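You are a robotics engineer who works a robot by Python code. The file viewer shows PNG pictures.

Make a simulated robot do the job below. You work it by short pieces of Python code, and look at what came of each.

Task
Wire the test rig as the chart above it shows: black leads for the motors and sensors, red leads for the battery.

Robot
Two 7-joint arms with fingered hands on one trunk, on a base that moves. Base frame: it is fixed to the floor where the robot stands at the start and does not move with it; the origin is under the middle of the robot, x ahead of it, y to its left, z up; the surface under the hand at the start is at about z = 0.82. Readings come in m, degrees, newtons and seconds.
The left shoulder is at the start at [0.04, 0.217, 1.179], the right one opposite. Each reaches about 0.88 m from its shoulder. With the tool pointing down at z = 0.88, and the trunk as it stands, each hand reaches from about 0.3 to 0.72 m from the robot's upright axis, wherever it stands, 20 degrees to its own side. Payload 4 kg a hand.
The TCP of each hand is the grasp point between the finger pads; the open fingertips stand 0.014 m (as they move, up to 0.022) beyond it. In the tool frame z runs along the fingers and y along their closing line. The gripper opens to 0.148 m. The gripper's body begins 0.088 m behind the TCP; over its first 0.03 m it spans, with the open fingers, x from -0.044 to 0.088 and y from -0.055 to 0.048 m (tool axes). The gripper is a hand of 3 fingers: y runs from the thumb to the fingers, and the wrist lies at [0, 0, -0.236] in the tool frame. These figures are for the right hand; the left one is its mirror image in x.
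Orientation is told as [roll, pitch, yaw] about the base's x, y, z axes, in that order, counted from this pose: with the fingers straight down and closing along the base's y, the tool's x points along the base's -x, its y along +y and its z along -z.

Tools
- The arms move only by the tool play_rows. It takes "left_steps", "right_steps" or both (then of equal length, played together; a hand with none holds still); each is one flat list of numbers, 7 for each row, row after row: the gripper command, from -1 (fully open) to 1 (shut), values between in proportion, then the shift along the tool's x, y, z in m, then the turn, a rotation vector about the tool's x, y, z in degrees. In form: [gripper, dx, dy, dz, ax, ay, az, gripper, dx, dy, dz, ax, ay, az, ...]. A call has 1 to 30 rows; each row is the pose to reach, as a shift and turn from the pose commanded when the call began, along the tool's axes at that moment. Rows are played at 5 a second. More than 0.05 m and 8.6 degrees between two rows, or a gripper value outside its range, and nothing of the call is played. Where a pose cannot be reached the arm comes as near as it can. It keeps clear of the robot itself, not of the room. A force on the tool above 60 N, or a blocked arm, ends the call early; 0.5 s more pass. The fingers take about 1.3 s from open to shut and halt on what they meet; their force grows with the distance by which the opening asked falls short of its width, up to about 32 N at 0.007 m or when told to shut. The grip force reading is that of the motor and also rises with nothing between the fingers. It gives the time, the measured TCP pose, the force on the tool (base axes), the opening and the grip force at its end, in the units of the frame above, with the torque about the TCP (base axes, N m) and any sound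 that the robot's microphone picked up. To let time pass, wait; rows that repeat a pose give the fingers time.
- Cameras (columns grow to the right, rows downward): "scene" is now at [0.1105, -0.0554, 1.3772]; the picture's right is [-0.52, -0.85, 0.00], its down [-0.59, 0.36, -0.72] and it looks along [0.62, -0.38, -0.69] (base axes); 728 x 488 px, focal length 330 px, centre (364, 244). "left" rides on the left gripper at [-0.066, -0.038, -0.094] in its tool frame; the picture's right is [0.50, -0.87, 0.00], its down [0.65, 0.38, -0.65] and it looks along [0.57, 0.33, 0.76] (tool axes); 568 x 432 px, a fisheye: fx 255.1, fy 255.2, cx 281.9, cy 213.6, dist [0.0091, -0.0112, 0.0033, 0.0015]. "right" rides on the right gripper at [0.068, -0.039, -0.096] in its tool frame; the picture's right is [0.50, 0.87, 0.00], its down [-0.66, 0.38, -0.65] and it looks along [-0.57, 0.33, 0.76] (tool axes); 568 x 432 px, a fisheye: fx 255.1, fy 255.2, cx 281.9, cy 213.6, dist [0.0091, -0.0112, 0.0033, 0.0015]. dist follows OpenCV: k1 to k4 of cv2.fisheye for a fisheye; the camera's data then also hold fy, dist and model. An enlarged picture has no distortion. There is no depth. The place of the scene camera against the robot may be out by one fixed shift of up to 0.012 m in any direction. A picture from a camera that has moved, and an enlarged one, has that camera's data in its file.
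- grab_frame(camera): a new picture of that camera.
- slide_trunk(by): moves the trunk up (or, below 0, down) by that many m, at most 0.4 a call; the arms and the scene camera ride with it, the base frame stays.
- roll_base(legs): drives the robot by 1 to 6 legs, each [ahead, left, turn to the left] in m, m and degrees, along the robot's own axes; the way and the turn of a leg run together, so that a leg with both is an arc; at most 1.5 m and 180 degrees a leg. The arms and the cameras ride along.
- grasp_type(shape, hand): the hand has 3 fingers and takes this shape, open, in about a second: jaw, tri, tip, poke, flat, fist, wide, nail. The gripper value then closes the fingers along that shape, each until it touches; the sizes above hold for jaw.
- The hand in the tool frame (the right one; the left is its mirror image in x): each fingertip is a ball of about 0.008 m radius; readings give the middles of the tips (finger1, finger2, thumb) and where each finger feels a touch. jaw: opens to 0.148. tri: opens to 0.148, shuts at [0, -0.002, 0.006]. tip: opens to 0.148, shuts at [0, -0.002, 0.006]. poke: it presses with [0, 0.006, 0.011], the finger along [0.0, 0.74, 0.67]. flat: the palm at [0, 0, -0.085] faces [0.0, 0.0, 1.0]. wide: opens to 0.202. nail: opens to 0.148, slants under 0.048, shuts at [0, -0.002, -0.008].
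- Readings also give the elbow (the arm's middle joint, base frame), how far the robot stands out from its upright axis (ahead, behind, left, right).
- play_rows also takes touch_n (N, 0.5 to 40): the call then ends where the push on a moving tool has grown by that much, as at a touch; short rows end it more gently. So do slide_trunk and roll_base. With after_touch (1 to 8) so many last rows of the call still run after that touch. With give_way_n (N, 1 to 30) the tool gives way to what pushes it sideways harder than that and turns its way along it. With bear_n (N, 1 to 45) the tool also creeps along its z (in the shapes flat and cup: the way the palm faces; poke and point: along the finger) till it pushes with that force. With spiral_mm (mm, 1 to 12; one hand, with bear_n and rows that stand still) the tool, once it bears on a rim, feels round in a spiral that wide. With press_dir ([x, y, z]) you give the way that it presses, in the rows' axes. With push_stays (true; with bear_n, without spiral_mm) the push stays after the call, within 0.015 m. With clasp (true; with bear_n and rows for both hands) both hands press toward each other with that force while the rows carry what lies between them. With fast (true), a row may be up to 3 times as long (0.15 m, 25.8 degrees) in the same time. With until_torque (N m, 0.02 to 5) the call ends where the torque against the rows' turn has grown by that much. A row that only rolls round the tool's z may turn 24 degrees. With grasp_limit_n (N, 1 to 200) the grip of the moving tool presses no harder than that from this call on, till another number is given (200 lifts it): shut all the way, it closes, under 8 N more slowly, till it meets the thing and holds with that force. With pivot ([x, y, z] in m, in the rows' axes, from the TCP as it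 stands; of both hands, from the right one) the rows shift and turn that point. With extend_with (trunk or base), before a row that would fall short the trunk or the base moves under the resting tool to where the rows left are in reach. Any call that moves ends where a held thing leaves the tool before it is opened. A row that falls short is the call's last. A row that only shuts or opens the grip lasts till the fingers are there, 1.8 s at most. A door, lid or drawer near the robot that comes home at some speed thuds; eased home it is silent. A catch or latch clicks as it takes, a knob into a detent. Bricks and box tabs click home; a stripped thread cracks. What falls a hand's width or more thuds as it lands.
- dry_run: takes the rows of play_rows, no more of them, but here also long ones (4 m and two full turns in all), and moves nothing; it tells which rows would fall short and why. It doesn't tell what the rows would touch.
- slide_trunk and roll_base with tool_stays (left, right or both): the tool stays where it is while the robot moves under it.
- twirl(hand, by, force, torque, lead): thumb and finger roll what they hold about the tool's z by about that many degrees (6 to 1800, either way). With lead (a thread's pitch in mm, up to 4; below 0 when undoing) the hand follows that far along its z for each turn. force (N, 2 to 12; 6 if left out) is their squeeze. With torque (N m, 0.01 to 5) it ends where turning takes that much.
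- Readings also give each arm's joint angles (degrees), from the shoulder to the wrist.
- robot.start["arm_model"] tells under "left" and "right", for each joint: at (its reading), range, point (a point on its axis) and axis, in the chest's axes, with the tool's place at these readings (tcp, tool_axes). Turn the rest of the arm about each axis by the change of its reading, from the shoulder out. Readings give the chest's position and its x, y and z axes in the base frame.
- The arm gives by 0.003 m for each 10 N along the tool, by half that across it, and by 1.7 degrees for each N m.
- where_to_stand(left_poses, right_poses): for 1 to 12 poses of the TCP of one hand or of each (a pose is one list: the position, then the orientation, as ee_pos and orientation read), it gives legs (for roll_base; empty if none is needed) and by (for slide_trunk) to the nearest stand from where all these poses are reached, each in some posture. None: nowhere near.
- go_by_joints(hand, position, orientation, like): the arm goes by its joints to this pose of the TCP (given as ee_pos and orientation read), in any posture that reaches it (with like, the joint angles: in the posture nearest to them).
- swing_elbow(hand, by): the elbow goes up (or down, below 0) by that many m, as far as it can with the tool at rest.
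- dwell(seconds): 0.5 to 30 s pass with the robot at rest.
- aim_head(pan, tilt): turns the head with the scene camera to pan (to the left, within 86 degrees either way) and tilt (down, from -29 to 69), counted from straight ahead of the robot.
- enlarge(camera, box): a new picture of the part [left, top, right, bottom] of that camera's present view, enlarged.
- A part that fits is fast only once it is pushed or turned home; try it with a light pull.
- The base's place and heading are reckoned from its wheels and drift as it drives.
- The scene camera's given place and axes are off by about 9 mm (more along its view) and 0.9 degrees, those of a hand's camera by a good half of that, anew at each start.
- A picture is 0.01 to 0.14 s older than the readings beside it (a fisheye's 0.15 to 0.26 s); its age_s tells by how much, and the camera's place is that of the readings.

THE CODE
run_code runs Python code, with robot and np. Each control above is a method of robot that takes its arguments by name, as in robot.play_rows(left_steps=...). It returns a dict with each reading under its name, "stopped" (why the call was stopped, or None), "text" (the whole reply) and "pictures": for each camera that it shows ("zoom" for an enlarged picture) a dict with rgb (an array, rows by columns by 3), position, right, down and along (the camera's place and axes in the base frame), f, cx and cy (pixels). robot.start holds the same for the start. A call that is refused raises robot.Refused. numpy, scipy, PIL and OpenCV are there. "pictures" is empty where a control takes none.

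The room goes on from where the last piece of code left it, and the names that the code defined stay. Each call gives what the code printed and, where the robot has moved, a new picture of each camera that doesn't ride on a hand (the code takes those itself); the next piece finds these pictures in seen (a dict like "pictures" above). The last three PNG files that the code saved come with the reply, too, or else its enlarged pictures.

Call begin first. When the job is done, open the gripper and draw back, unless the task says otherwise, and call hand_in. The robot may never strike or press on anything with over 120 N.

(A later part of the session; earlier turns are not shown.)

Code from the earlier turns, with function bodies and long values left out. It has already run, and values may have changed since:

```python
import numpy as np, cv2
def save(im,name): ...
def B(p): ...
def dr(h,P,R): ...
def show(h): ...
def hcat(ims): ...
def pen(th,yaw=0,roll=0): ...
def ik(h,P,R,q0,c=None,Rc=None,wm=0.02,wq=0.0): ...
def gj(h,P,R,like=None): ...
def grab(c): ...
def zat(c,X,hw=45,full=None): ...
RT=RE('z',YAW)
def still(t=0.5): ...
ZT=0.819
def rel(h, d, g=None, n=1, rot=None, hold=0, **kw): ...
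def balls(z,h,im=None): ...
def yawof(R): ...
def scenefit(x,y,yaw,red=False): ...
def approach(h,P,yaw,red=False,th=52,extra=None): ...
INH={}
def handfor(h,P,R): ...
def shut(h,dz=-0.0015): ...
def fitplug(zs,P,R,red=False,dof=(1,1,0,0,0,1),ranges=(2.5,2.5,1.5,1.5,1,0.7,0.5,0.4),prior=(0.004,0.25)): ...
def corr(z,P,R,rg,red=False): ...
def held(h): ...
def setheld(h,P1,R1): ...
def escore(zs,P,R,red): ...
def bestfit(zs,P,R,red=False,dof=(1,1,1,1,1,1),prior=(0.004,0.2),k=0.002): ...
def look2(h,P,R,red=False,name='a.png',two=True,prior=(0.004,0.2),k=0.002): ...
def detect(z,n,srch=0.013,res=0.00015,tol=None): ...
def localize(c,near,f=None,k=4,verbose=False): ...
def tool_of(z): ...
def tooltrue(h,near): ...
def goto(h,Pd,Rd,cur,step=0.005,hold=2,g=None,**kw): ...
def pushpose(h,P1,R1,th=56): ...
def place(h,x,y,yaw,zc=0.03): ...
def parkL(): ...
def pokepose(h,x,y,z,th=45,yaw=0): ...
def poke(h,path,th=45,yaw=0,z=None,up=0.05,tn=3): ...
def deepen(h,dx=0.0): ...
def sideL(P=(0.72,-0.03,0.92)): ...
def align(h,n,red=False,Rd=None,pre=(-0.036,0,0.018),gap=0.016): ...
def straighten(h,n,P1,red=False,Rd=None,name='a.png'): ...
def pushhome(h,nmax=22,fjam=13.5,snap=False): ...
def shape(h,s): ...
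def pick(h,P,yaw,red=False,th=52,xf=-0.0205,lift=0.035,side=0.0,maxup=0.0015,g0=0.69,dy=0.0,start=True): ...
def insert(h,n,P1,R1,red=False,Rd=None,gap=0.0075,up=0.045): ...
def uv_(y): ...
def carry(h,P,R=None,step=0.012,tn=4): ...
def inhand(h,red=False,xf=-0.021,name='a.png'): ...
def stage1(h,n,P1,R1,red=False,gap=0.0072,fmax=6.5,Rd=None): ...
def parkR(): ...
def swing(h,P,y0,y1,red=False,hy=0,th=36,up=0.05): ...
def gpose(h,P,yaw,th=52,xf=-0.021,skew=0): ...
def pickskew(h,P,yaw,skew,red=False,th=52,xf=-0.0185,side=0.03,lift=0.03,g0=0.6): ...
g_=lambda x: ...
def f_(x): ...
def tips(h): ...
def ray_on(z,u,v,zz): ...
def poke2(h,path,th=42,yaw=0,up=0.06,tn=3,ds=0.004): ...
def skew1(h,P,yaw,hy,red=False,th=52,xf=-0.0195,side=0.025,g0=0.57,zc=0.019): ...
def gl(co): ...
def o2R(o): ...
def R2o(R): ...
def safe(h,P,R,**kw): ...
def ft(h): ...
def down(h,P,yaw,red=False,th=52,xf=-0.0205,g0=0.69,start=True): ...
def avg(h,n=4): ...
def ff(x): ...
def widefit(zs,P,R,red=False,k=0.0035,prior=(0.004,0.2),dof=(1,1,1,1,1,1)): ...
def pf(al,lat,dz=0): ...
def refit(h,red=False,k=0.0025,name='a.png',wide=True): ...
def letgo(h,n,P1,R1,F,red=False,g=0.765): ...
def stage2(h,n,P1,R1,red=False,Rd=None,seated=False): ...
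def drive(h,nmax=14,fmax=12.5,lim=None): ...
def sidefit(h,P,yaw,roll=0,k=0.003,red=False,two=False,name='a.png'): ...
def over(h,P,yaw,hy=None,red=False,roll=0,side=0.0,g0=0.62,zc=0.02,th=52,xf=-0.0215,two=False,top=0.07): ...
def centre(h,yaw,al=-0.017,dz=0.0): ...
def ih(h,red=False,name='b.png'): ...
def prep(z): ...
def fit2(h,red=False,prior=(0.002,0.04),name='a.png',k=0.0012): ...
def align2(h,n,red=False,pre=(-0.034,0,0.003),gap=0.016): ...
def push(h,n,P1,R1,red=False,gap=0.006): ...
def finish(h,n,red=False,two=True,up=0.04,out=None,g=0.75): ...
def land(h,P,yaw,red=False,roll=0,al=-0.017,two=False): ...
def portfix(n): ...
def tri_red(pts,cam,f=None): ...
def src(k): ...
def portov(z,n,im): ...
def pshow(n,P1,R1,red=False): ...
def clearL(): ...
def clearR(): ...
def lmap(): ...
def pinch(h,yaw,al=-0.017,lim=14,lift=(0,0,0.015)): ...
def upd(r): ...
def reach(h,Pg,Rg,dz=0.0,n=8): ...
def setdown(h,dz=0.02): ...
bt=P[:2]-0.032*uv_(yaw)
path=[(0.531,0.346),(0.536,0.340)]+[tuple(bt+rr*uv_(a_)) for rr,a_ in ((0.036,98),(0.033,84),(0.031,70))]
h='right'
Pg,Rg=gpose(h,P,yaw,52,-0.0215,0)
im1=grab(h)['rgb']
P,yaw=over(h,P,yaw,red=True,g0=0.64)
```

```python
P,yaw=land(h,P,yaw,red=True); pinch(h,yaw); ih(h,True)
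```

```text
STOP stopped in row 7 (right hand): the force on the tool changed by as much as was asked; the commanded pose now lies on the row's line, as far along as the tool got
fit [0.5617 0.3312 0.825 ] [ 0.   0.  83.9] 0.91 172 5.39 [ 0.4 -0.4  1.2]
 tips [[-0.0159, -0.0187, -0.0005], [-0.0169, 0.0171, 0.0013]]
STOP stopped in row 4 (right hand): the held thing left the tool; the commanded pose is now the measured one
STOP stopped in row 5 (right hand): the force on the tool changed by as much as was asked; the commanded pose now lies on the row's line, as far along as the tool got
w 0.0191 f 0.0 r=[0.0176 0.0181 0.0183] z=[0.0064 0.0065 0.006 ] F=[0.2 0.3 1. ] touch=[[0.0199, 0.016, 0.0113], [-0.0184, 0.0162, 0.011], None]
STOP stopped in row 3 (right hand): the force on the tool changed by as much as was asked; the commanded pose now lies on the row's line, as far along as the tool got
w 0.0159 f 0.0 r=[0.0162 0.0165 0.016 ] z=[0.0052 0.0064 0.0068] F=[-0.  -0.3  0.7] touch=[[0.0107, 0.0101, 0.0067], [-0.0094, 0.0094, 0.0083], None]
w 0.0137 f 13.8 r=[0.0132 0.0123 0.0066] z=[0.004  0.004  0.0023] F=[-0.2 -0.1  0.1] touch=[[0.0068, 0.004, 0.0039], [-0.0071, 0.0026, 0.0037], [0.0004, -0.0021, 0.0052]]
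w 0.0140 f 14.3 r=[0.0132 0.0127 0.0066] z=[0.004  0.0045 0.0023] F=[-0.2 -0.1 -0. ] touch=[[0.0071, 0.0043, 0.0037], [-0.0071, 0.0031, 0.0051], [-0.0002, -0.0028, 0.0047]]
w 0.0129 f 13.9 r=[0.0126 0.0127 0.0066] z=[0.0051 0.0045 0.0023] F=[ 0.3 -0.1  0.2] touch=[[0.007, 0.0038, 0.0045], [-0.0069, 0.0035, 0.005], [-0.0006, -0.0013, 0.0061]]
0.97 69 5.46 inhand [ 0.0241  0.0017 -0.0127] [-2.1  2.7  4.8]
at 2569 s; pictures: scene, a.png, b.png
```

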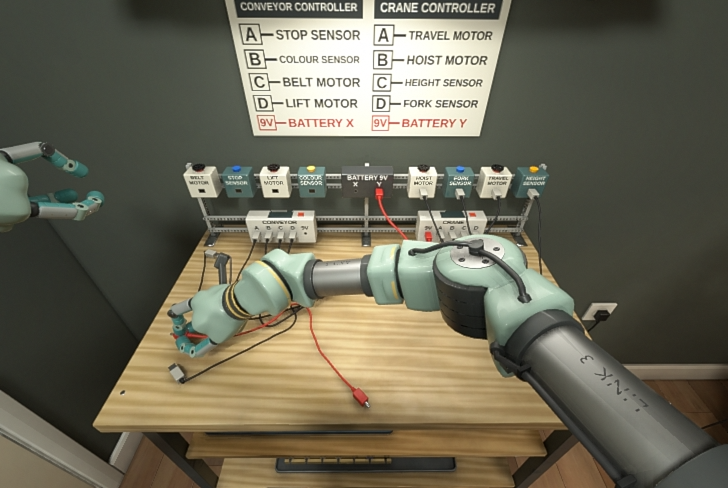

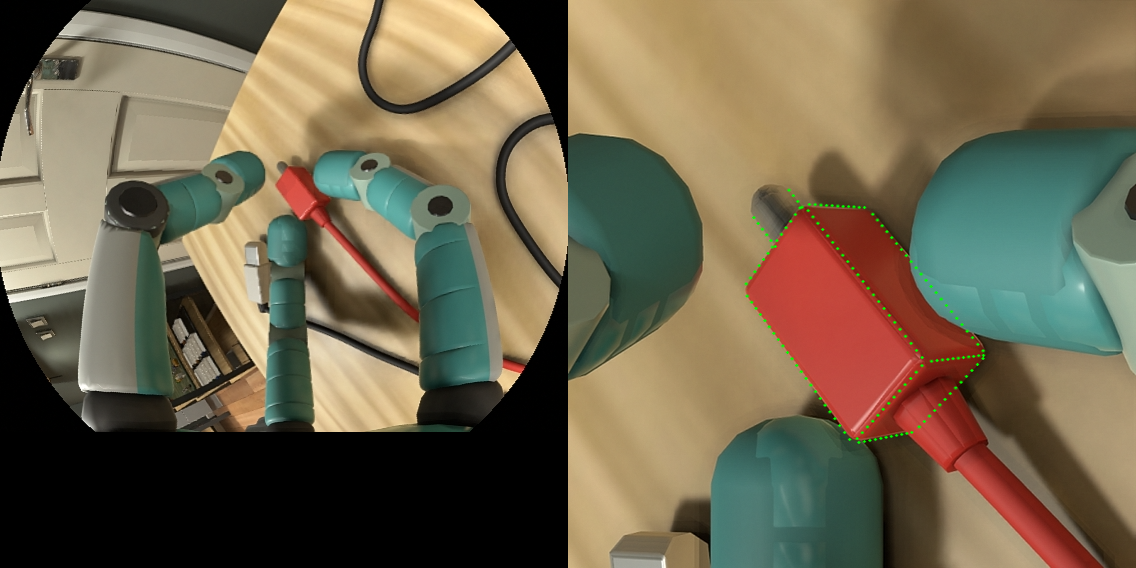

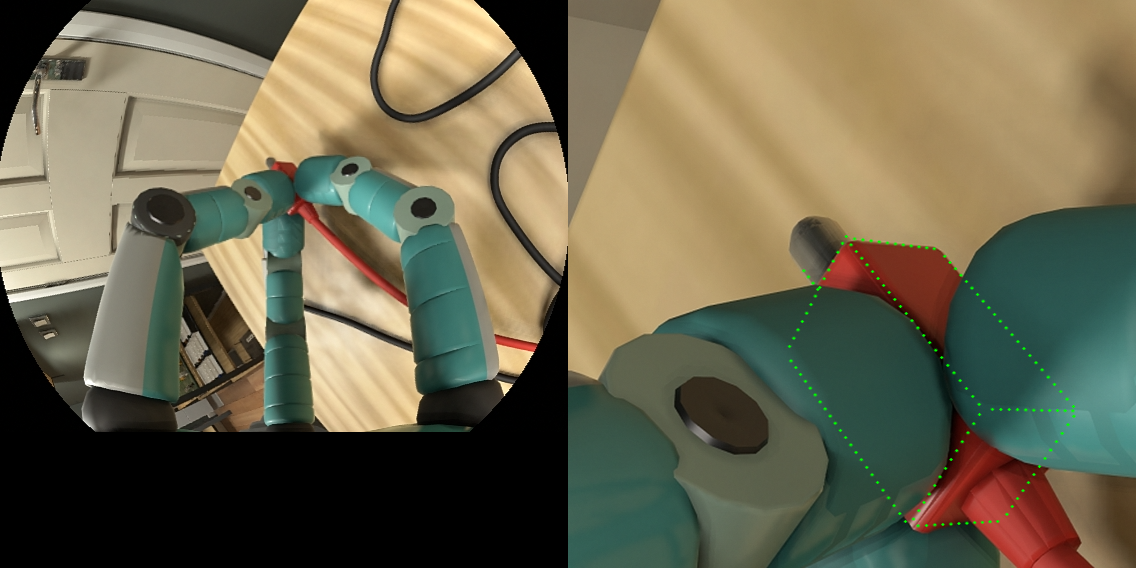

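```python
INH_red=INH['right']
carry(h,[0.555,0.30,0.89],pen(52,85),step=0.012,tn=3)
carry(h,[0.50,0.16,0.89],pen(52,105),step=0.012,tn=3)
carry(h,[0.49,0.03,0.89],pen(52,110),step=0.012,tn=3); still(); print(ft(h)); show(h)
im=lmap()
```

```text
carry [0.555 0.3   0.89 ] [-0.7 -0.4 -0.5] 0.013
carry [0.5  0.16 0.89] [-0.  -0.2  0.1] 0.013
carry [0.49 0.03 0.89] [-0.3  0.6  0.3] 0.013
w 0.0130 f 14.3 r=[0.0128 0.0139 0.0069] z=[0.0045 0.0051 0.002 ] F=[-0.  -0.1  0.3] touch=[[0.0066, 0.0046, 0.0049], [-0.0066, 0.0054, 0.0052], [0.0004, -0.0006, 0.007]]
right T pos [0.4901 0.0299 0.8885] ori [ -52.4   -0.2 -160.4] F [ 0.2  0.9 -0.7] w 0.013 gf 14.3 elbow [ 0.42 -0.39  1.09] q [77.7, 32.2, -94.4, 100.6, -71.5, 54.5, -77.0]
at 2584 s; pictures: scene, map.png
```

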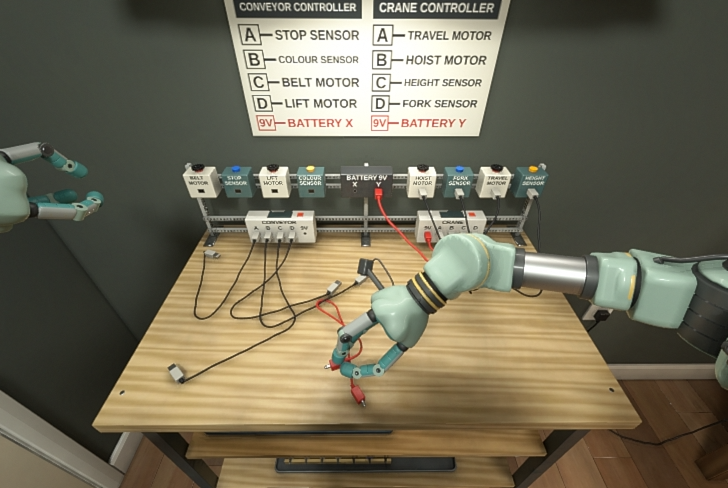

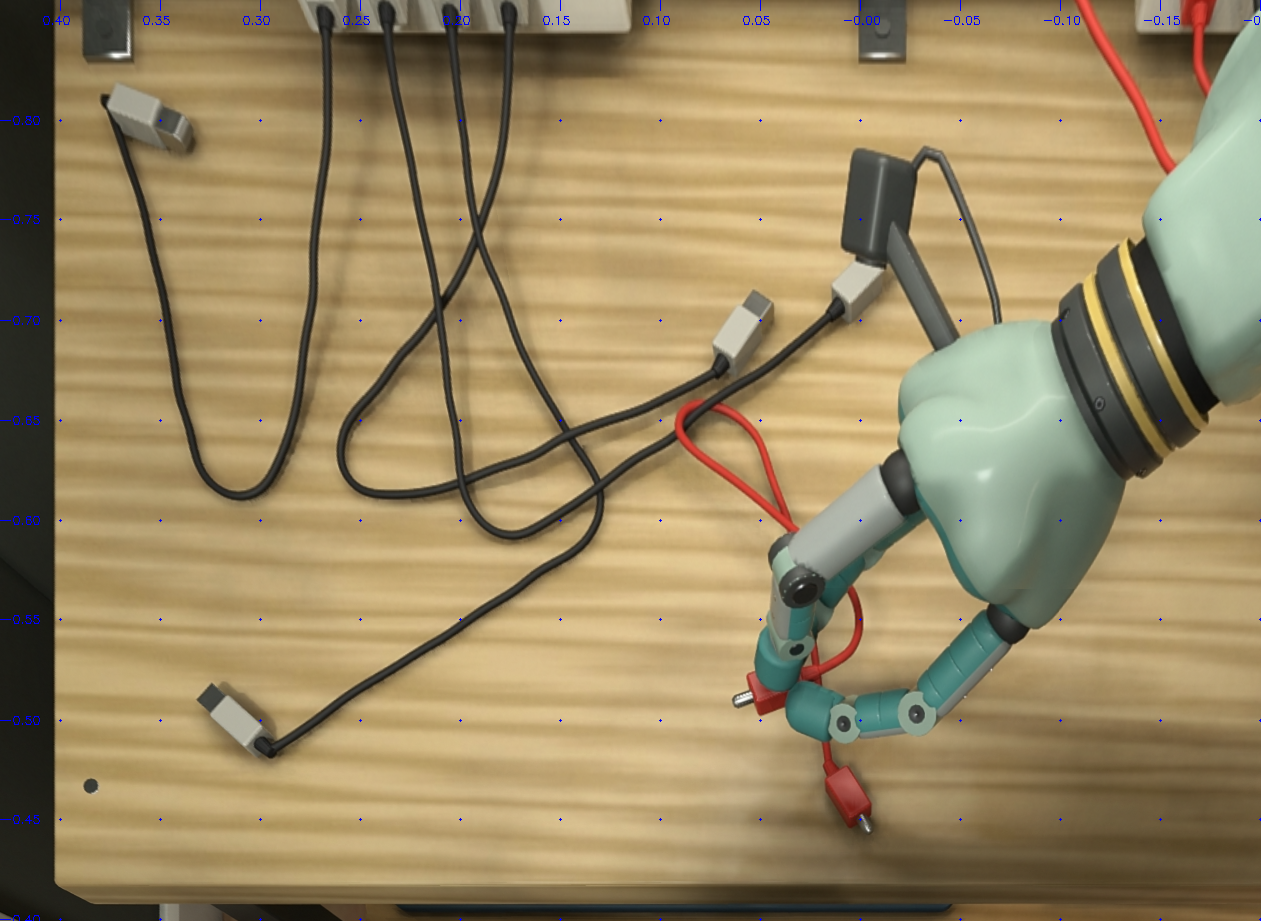

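```python
carry(h,[0.475,-0.03,0.875],pen(52,110),step=0.008,tn=3); still()
a=zat('scene',np.array([0.60,0.03,0.825]),75)['rgb']
carry(h,[0.465,-0.08,0.875],pen(52,110),step=0.008,tn=3); still(); print(ft(h))
im=lmap(); save(a,'a.png')
```

```text
carry [ 0.475 -0.03   0.875] [-0.1  0.4 -0.5] 0.013
carry [ 0.465 -0.08   0.875] [0.1 0.7 0.3] 0.0132
w 0.0132 f 14.5 r=[0.0128 0.0139 0.0069] z=[0.0045 0.0051 0.002 ] F=[-0.4 -0.5 -0.2] touch=[[0.0075, 0.0048, 0.0045], [-0.0062, 0.0044, 0.0051], [0.0003, -0.0015, 0.0062]]
at 2592 s; pictures: scene, map.png, a.png
```

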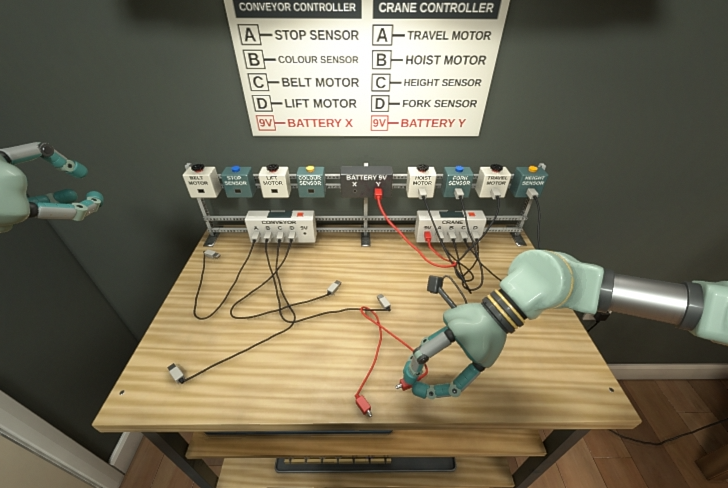

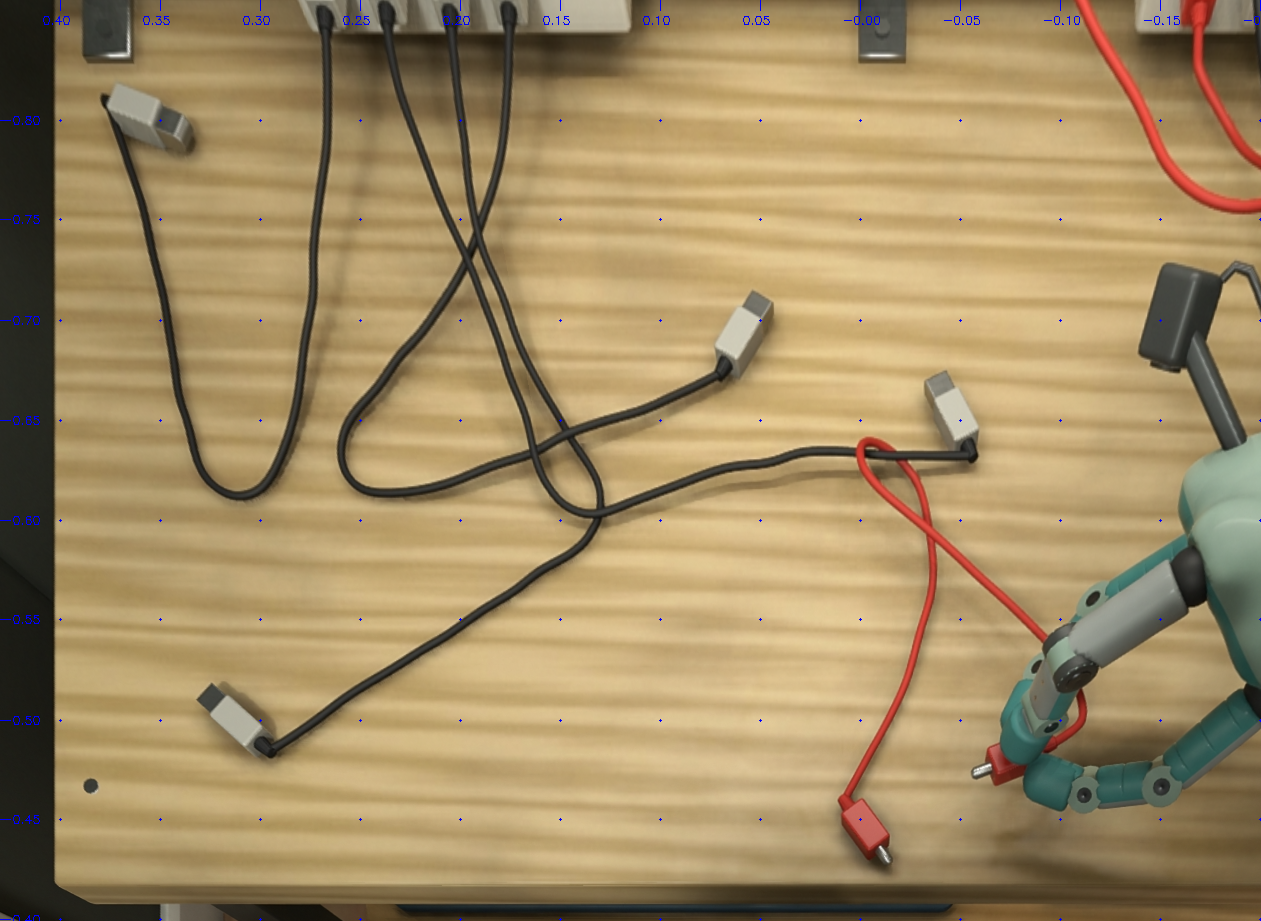

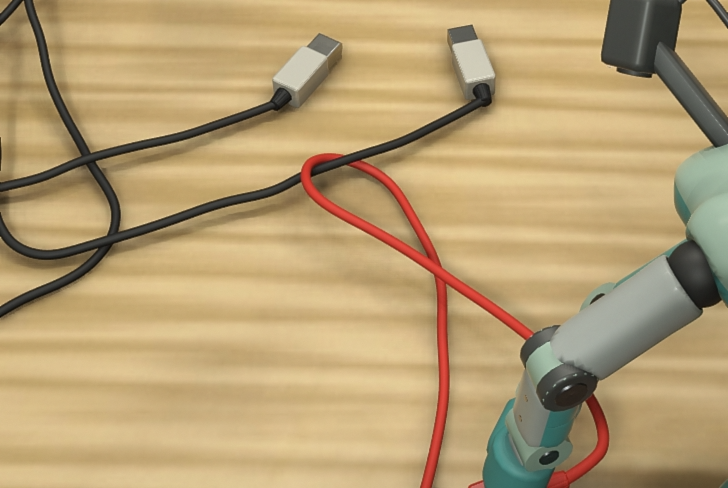

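```python
h='left'
P,yaw,im=scenefit(0.701,0.056,-33)
safe(h,[0.66,0.14,0.99],pen(55,-25),g=0.62)
P,yaw=over(h,P,yaw,hy=yaw+3)
P,yaw=land(h,P,yaw); pinch(h,yaw); ih(h); print(ft('right'))
```

```text
scene [0.6991 0.0545 0.825 ] [  0.    0.  -30.2] 0.98 268
Traceback (most recent call last):
  File "code264", line 4, in <module>
    P,yaw=over(h,P,yaw,hy=yaw+3)
          ~~~~^^^^^^^^^^^^^^^^^^
  File "code169", line 10, in over
    safe(h,Pg+sv+[0,0,top],Rg,g=g0,step=0.025); still(0.5)
    ~~~~^^^^^^^^^^^^^^^^^^^^^^^^^^^^^^^^^^^^^^
  File "code141", line 4, in safe
    r=_safe(h,P,R,**kw)
  File "code43", line 7, in safe
    if 'every row' not in d: raise RuntimeError(d)
                             ^^^^^^^^^^^^^^^^^^^^^
RuntimeError: left hand would fall short: row 2, 3 (row 2: joint 5 at its end (1 is at the shoulder); short by 0.005 m and 0.0 degrees; another posture of the arm reaches the last pose; with extend_with the robot looks for a place from which the rows are in reach)
left fingertips at the last pose, as now bent (base frame): [[0.671, -0.169, 0.896], [0.643, -0.194, 0.896], [0.67, -0.197, 0.922]]
at 2594 s; pictures: scene, 6101_zoom.png
```

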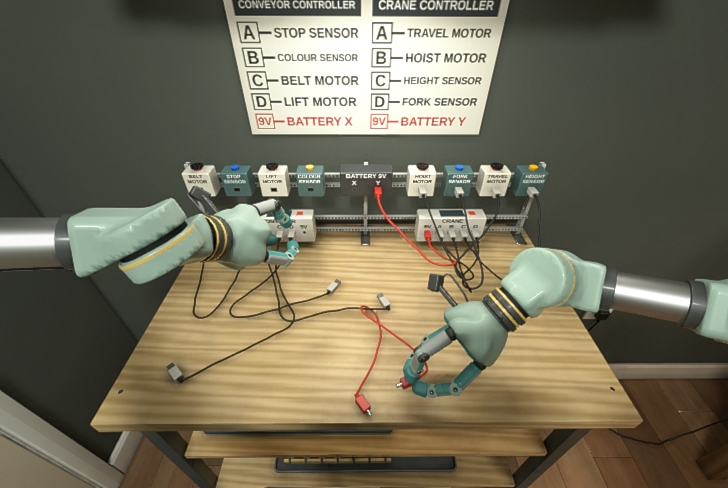

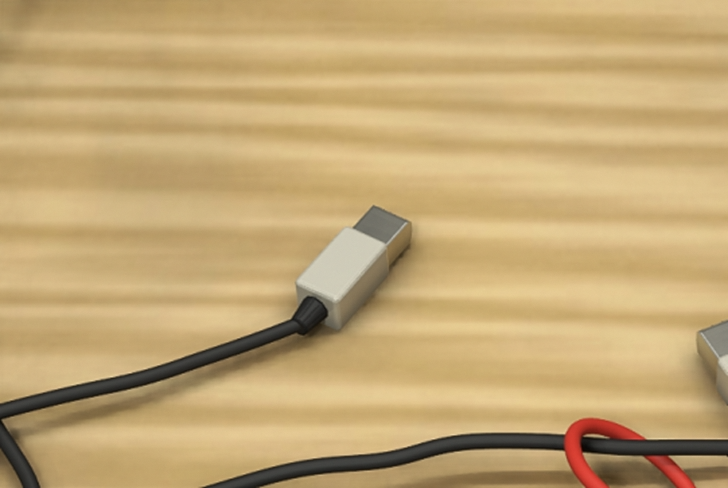

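```python
show('left')
safe('left',[0.58,0.30,1.12],pen(60,-25)); show('left')
q,e,m,el=ik('left',B([0.58,0.30,1.12]),RT@pen(60,-25),np.array([100,45,-123,120,16,-41,-72.]),wq=0.05); print(q.round(0),e,m)
r=gj('left',[0.58,0.30,1.12],pen(60,-25),like=q); show('left'); print(ft('right'))
```

```text
left T pos [0.6606 0.139  0.9904] ori [-55.    0.   65.1] F [ 0.2 -0.2  0.5] w 0.0275 gf 0.1 elbow [0.37 0.47 1.18] q [99.0, 50.0, -106.8, 123.4, -160.1, 58.3, 58.6]
left T pos [0.5796 0.3015 1.1192] ori [-60.2   0.   64.8] F [ 0.3 -0.4  0.6] w 0.0275 gf 0.1 elbow [0.19 0.57 1.19] q [119.3, 82.8, -103.1, 129.8, -120.0, 53.2, 19.2]
[ 138.   34. -143.  116.   26.   -9.  -77.] 0.0014404398481282323 3.9827729138723384
left T pos [0.5796 0.3005 1.1186] ori [-59.8  -0.1  65. ] F [ 0.3 -0.2  0.2] w 0.0275 gf 0.1 elbow [0.19 0.57 1.2 ] q [132.9, 81.8, -118.2, 130.2, 86.5, -50.9, -131.3]
w 0.0126 f 13.8 r=[0.0133 0.0126 0.0069] z=[0.0043 0.0058 0.0026] F=[ 0.1  0.1 -0.1] touch=[[0.0067, 0.0049, 0.0038], [-0.007, 0.0032, 0.0047], [0.0008, -0.0013, 0.0056]]
at 2602 s; pictures: scene
```

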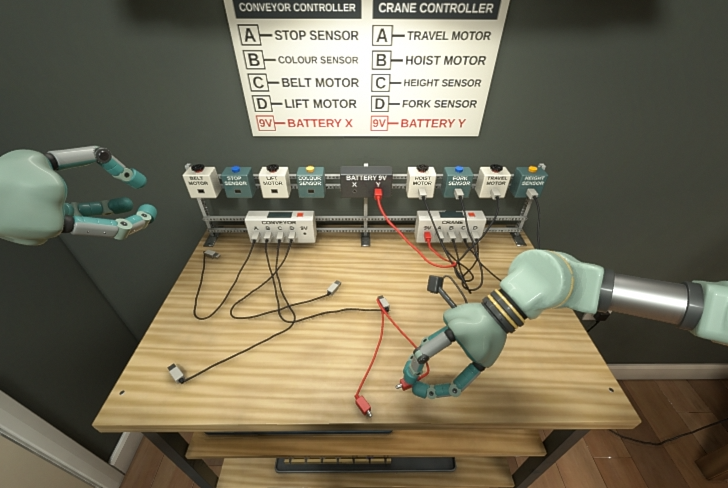

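```python
h='left'
zr=zat('scene',np.array([0.63,-0.03,0.825]),40)['rgb']
P,yaw,im=scenefit(0.699,0.0545,-30)
safe(h,[0.66,0.14,0.99],pen(55,-25),g=0.62); show(h)
P,yaw=over(h,P,yaw,hy=yaw+3)
P,yaw=land(h,P,yaw); pinch(h,yaw); ih(h); print(ft('right')); save(zr,'c.png')
```

```text
scene [0.6992 0.0544 0.825 ] [  0.   0. -30.] 0.97 268
left T pos [0.6611 0.1376 0.9914] ori [-55.4   0.   65.1] F [ 1.  -0.4 -0.4] w 0.0275 gf 0.1 elbow [0.37 0.47 1.21] q [103.4, 48.8, -113.1, 123.3, 47.8, -55.5, -86.1]
fit [0.699  0.0535 0.825 ] [  0.    0.  -31.6] 0.81 172 5.38 [-0.1 -0.  -0. ]
 tips [[-0.0224, 0.0197, 0.0195], [-0.0203, -0.0191, 0.0189]]
STOP stopped in row 7 (left hand): the force on the tool changed by as much as was asked; the commanded pose now lies on the row's line, as far along as the tool got
fit [0.6986 0.0551 0.825 ] [  0.    0.  -31.7] 0.96 220 5.09 [-0.   0.5  2.1]
 tips [[-0.0163, 0.0197, 0.0008], [-0.0147, -0.0192, 0.0003]]
STOP stopped in row 5 (left hand): the force on the tool changed by as much as was asked; the commanded pose now lies on the row's line, as far along as the tool got
w 0.0202 f 0.1 r=[0.0176 0.0185 0.018 ] z=[0.0062 0.0053 0.0055] F=[0.  0.4 1.7] touch=[[-0.0187, 0.0154, 0.011], [0.019, 0.0162, 0.0112], None]
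STOP stopped in row 3 (left hand): the force on the tool changed by as much as was asked; the commanded pose now lies on the row's line, as far along as the tool got
w 0.0149 f 0.0 r=[0.0159 0.0162 0.016 ] z=[0.0064 0.0059 0.0055] F=[-0.4 -0.   1.5] touch=[[-0.0108, 0.0108, 0.0079], [0.0115, 0.0113, 0.008], None]
w 0.0131 f 13.9 r=[0.0118 0.0131 0.0069] z=[0.0048 0.0054 0.0027] F=[0.1 0.  0.3] touch=[[-0.0073, 0.0029, 0.0054], [0.0069, 0.0028, 0.0049], [-0.0004, -0.0019, 0.0053]]
w 0.0125 f 14.3 r=[0.012  0.0135 0.0061] z=[0.0056 0.0054 0.0021] F=[-0.1 -0.1 -0.2] touch=[[-0.0071, 0.0045, 0.0044], [0.007, 0.0041, 0.0047], [-0.0008, -0.001, 0.0056]]
w 0.0127 f 13.9 r=[0.012  0.0135 0.0061] z=[0.0056 0.0054 0.0021] F=[-0.  -0.1 -0.1] touch=[[-0.007, 0.0046, 0.0055], [0.0075, 0.0044, 0.005], [0.0003, -0.0008, 0.0064]]
0.92 106 5.33 inhand [ 0.0203 -0.0004 -0.0076] [ 0.2 -5.5  2.6]
w 0.0131 f 13.8 r=[0.0129 0.0131 0.0063] z=[0.0049 0.0051 0.0018] F=[-0.1  0.1 -0.2] touch=[[0.0068, 0.0047, 0.005], [-0.0075, 0.0042, 0.0049], [-0.0001, 0.0, 0.0065]]
at 2627 s; pictures: scene, a.png, b.png, c.png
```

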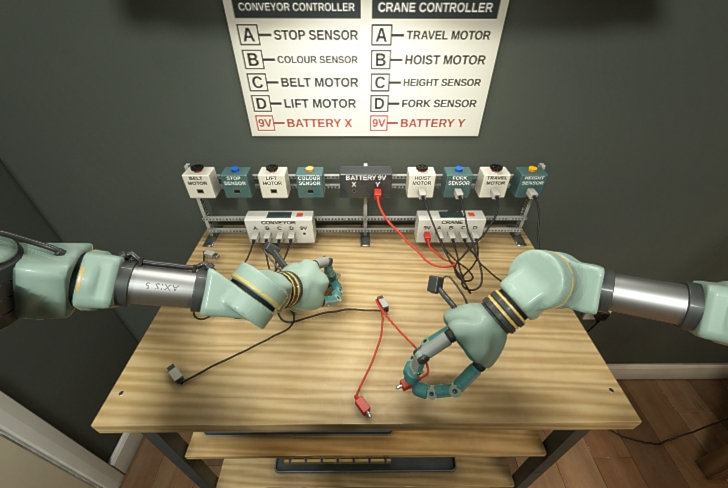

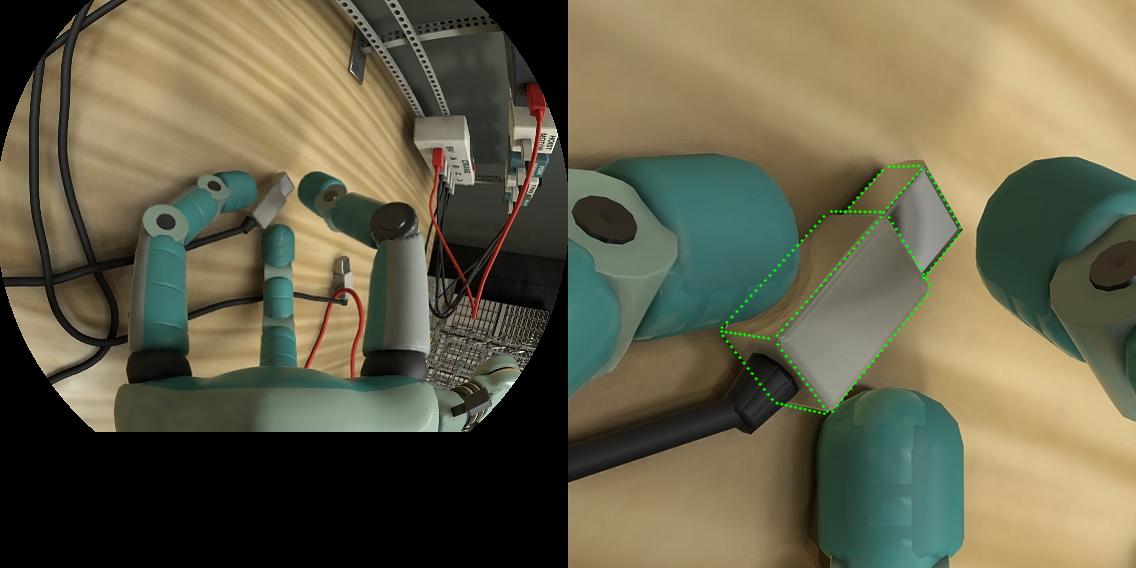

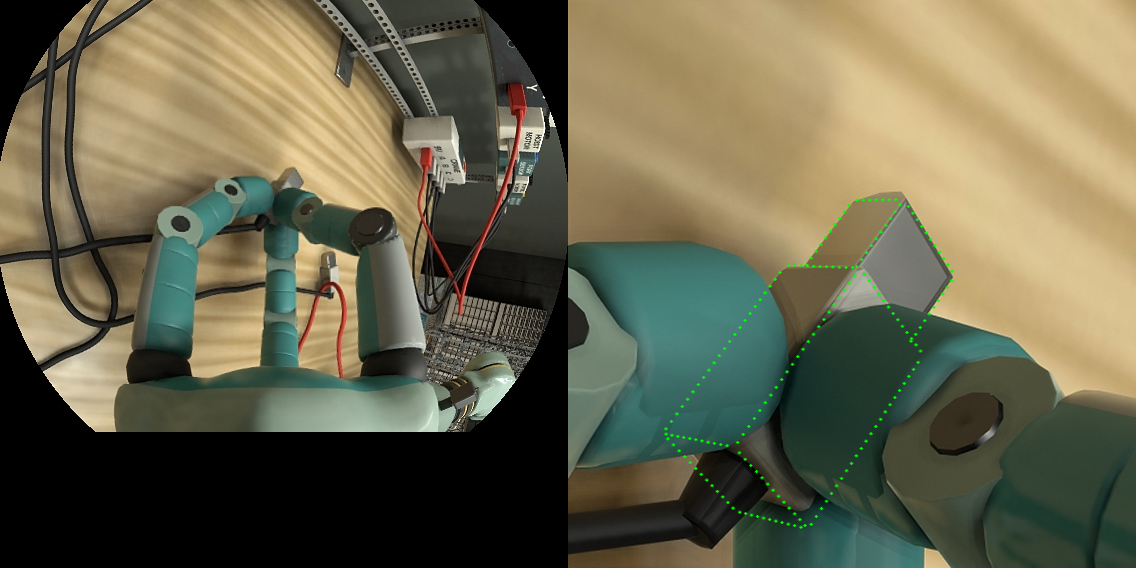

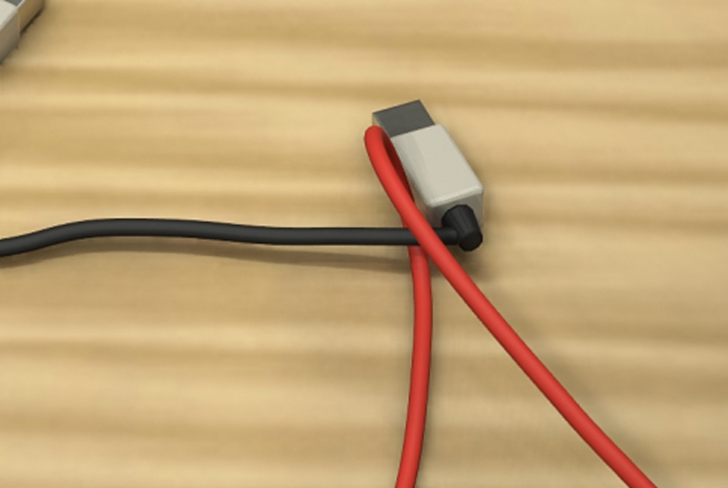

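```python
carry(h,[0.735,0.085,0.90],pen(54,-20),step=0.01,tn=3)
carry(h,[0.745,0.13,0.97],pen(54,-8),step=0.01,tn=3)
carry(h,[0.745,0.185,0.995],pen(54,0),step=0.01,tn=3); still(); print(ft(h)); print(ft('right'))
im=lmap(); save(hcat([grab('left')['rgb'],grab('right')['rgb']]),'a.png')
```

```text
carry [0.735 0.085 0.9  ] [-0.4 -0.  -0.1] 0.0128
carry [0.745 0.13  0.97 ] [-0.2 -0.2  0. ] 0.0134
carry [0.745 0.185 0.995] [ 0.1  0.6 -0.2] 0.0128
w 0.0128 f 14.1 r=[0.012  0.0136 0.0071] z=[0.0056 0.0038 0.003 ] F=[-0.2  0.1 -0.1] touch=[[-0.0064, 0.0043, 0.0052], [0.0072, 0.0043, 0.0034], [-0.0001, -0.0022, 0.0066]]
w 0.0133 f 14.0 r=[0.0128 0.0138 0.0051] z=[0.0041 0.0051 0.0013] F=[0.4 0.4 0.1] touch=[[0.0076, 0.005, 0.0058], [-0.0072, 0.0045, 0.0046], [-0.0001, -0.0001, 0.0051]]
at 2638 s; pictures: scene, map.png, a.png
```

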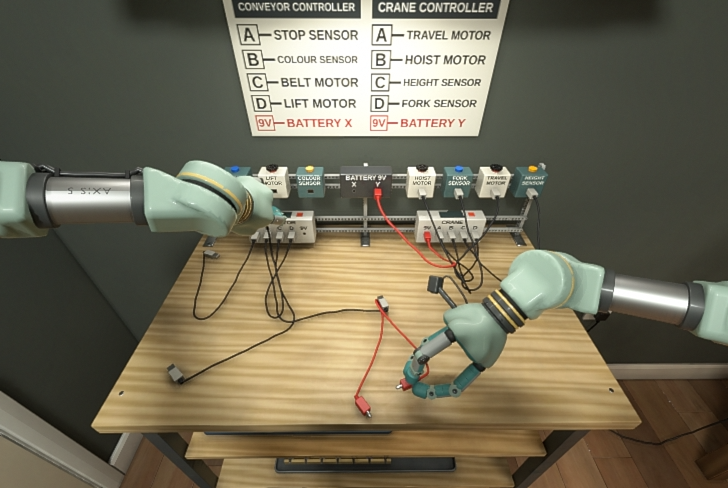

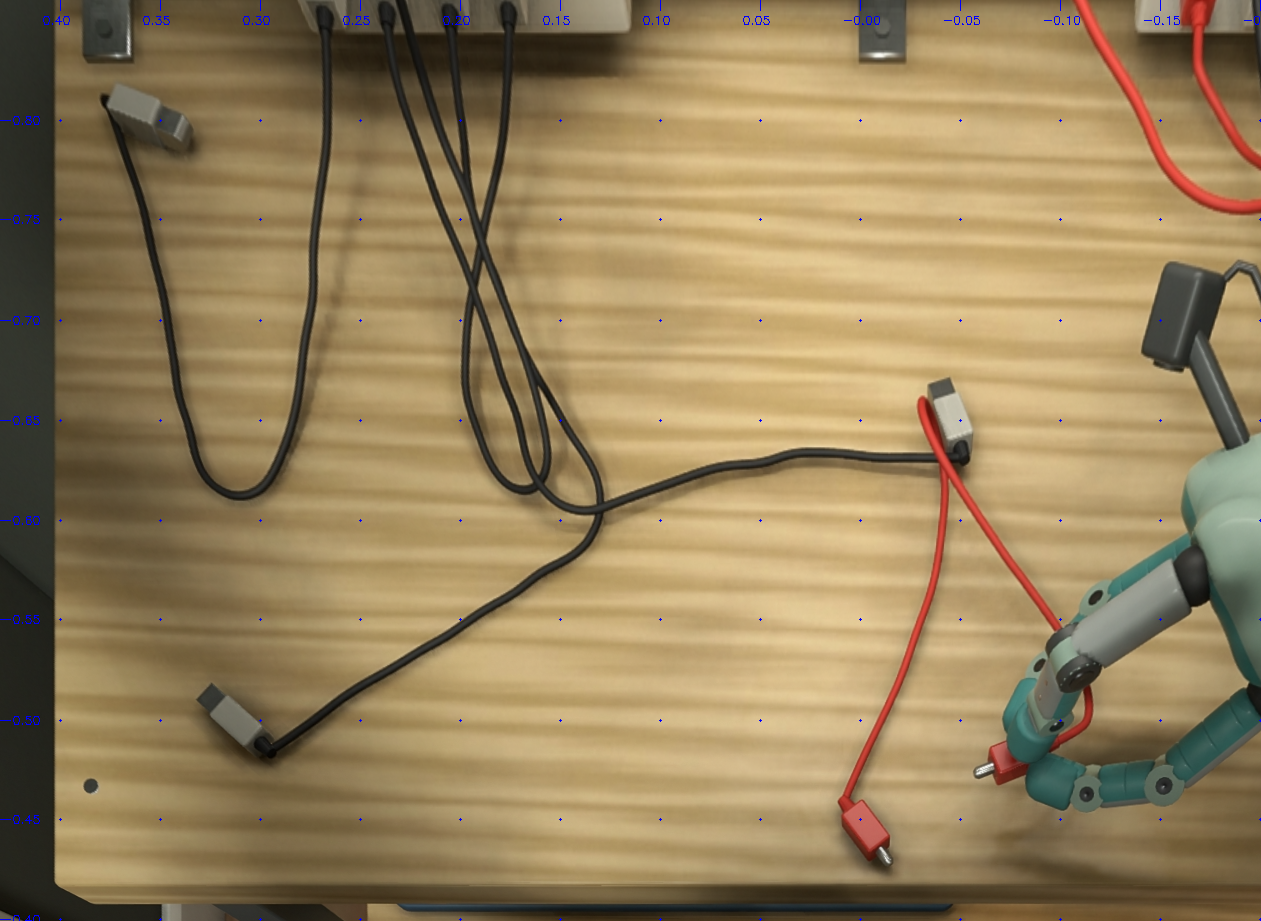

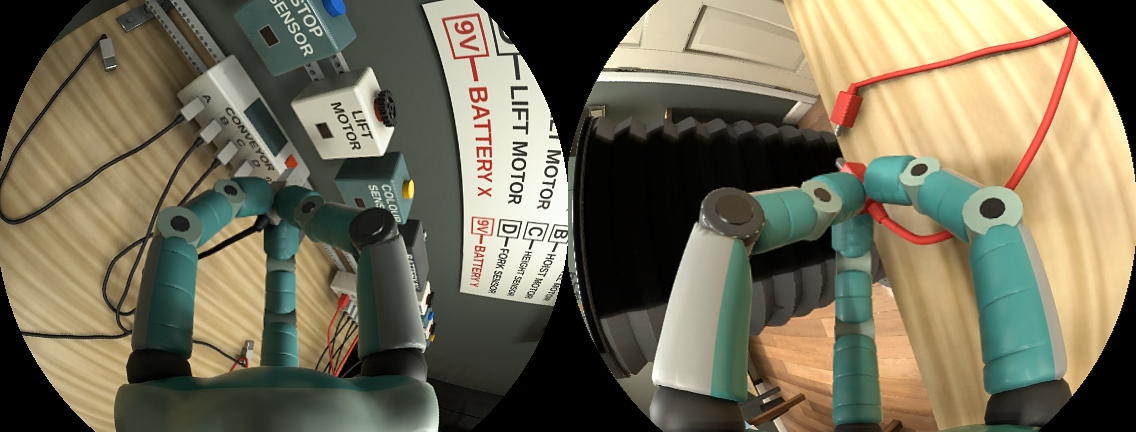

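```python
carry('right',[0.53,0.0,0.91],pen(55,90),step=0.012,tn=3)
carry('right',[0.63,0.03,0.95],pen(60,72),step=0.012,tn=3)
carry('right',[0.712,0.005,1.012],pen(65,65),step=0.01,tn=3); still(); print(ft('right')); show('right')
n='lift'; h='left'
P1,R1=refit(h,k=0.002)
P1,R1=align2(h,n); pshow(n,P1,R1)
```

```text
carry [0.53 0.   0.91] [-0.8 -0.4  0.3] 0.0134
carry [0.63 0.03 0.95] [-0.6 -0.3 -0.4] 0.014
carry [0.712 0.005 1.012] [0.1 0.7 0.6] 0.0137
w 0.0137 f 14.2 r=[0.0128 0.0129 0.0046] z=[0.005  0.0044 0.001 ] F=[ 0.3 -0.  -0.1] touch=[[0.0073, 0.0048, 0.0044], [-0.007, 0.0056, 0.0051], [-0.001, 0.0013, 0.0048]]
right T pos [0.7108 0.0025 1.0122] ori [-6.520e+01 -1.000e-01  1.549e+02] F [ 0.2 -0.  -0.3] w 0.0137 gf 14.2 elbow [ 0.43 -0.4   1.12] q [83.8, 33.0, -87.8, 87.4, -78.3, 29.7, -34.8]
plug [0.7656 0.1848 0.9849] [ 0.   1.8 -1.2] 0.9 265 5.19
inhand [ 0.0207 -0.0012 -0.0088] [ 0.2 -0.4 -0.8]
carry [0.77  0.186 0.996] [-1.5 -1.1  0.3] 0.0131
plug [0.7927 0.1856 0.9862] [ 0.8 -2.9  1.8] 0.9 250 [5.0, 4.9] inhand [ 0.0211 -0.0011 -0.0092] [ 1.  -3.2  0.5]
plug [0.8076 0.1852 0.9843] [ 2.1  1.8 -1. ] 0.86 207 [4.4, 4.6] inhand [ 0.0198 -0.0004 -0.0084] [ 2.7 -1.4 -0.5]
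off [-0.0172  0.0001  0.0003] [-0.2  0.  -0.3]
plug [0.8081 0.1844 0.9841] [-0.2 -0.8  0.1] 0.91 211 [4.4, 4.8] inhand [ 0.0206 -0.0009 -0.0091] [ 2.7 -2.3 -0.4]
off [-0.0167 -0.0007  0.0001] nose [-0.0047 -0.0007  0.0002] w 0.0121 f 14.3 r=[0.0129 0.0136 0.0072] z=[0.0048 0.0038 0.0029] F=[ 0.2 -0.3 -0. ] touch=[[-0.0075, 0.0059, 0.0055], [0.007, 0.0047, 0.0035], [-0.0002, -0.0025, 0.0072]]
left 0.63 [ 0.  0. -0.]; right 0.94 [ 0.     -0.0001  0.0001];
at 2660 s; pictures: scene, b.png, a.png
```

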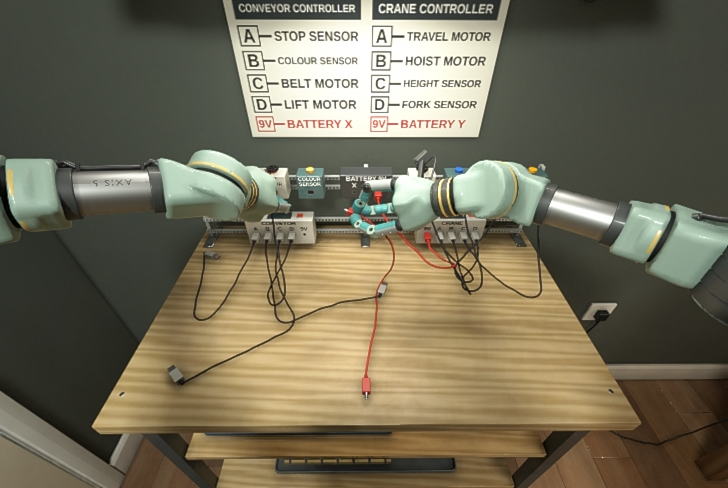

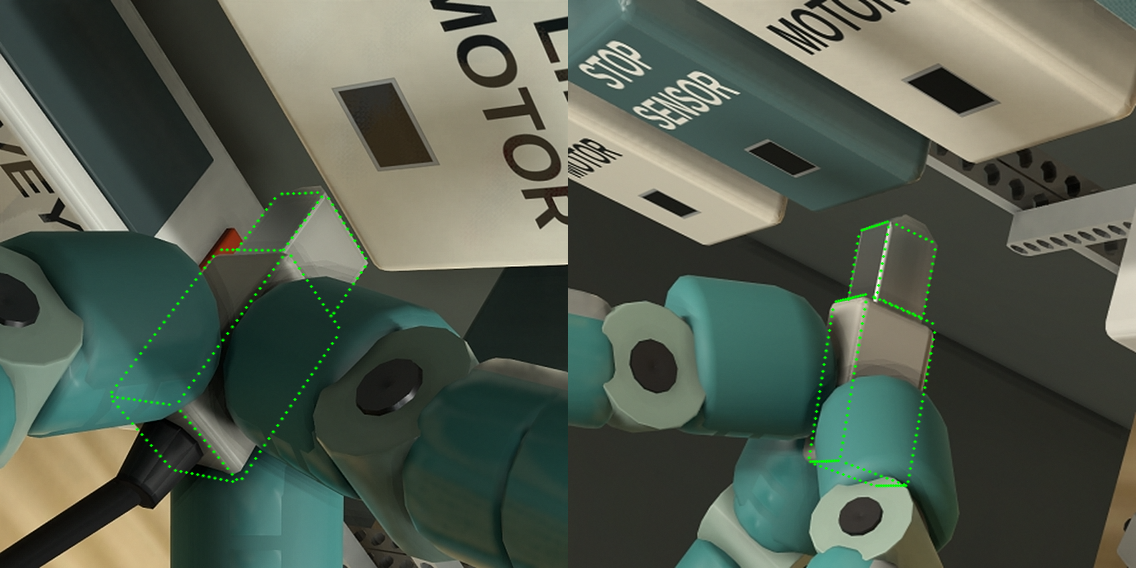

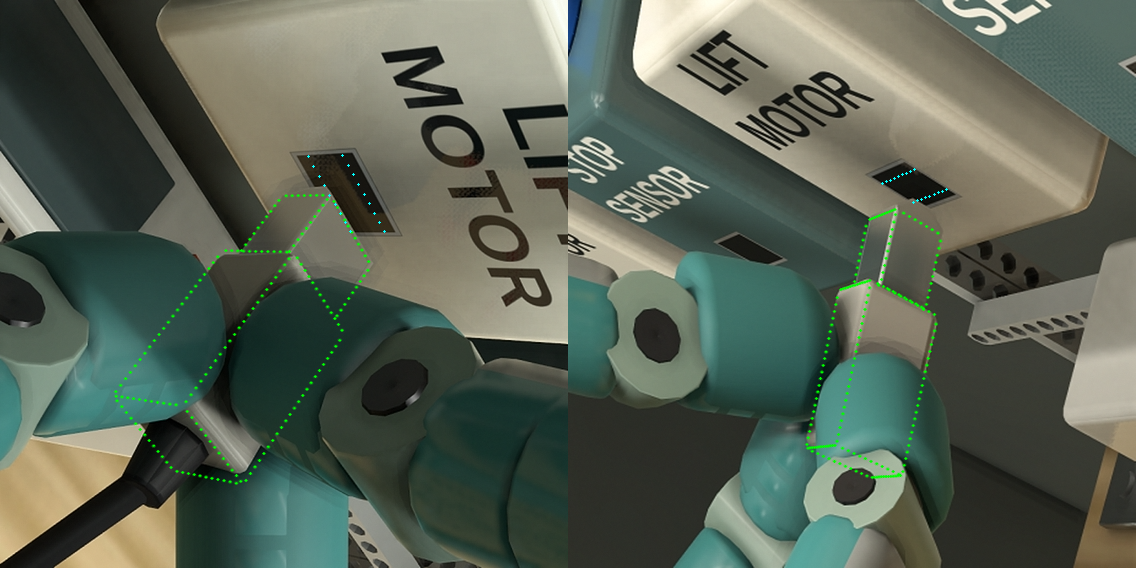

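```python
snap,P1,R1=push(h,n,P1,R1)
if snap: finish(h,n)
print(ft('right'))
```

```text
[(-0.1, -0.3, -0.3), (0.0, -0.0, -0.2), (-0.1, -0.2, -0.3), (-0.3, -0.1, -0.0), (-0.0, 0.0, 0.1), (-0.3, 0.0, -0.3), (-1.2, 0.2, 0.3), (-2.0, 0.1, 0.3), (-2.9, -0.3, -0.0), (-3.5, 0.5, 0.1), (-2.1, 0.1, 0.6), (-2.9, 0.3, 0.2), (-4.4, 0.3, 0.2)] 0.0122
plug [0.8186 0.1849 0.984 ] [0.6 0.7 1.8] 0.88 147 4.36
in [-0.0062 -0.0002 -0.    ]
[heard snap ]
[(-4.5, 0.4, 0.2), (-5.6, 0.6, 0.3), (-7.2, 0.8, 0.0), (-7.8, 0.9, 0.5), (-9.0, 0.1, 0.4), (-10.1, 1.3, 0.7), (-8.1, 1.0, 0.8), 'snap', (-7.7, 0.8, 0.4), (-7.2, 0.5, 0.2), (-9.3, 0.7, -0.2)]
w 0.0128 f 24.4 r=[0.0123 0.0127 0.0054] z=[0.0037 0.0036 0.0021] F=[-9.3  0.7 -0.2] touch=[[-0.0067, 0.0051, 0.005], [0.0064, 0.0047, 0.004], [-0.0008, 0.0, 0.0056]]
plug [0.8247 0.1857 0.9839] [4.  7.4 7.5] 0.91 128 4.62
snap True [-0.0001  0.0006 -0.0001]
pull [-7.0, -4.5, -3.9, -2.3, 0.1, 2.3]
open [ 0.1 -0.5 -0.4] None
[-0.3 -0.3 -0.1]
plug [0.8249 0.185  0.9842] [ 1.  -0.  -0.9] 0.89 269 5.29
lift gap [ 0.0001 -0.0001  0.0002]
w 0.0130 f 13.6 r=[0.0134 0.0124 0.0045] z=[0.0052 0.0047 0.0007] F=[-0.1 -0.  -0.1] touch=[[0.0071, 0.0036, 0.0049], [-0.0075, 0.0044, 0.0047], [0.0002, 0.0009, 0.0035]]
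at 2705 s; pictures: scene, a.png, b.png
```

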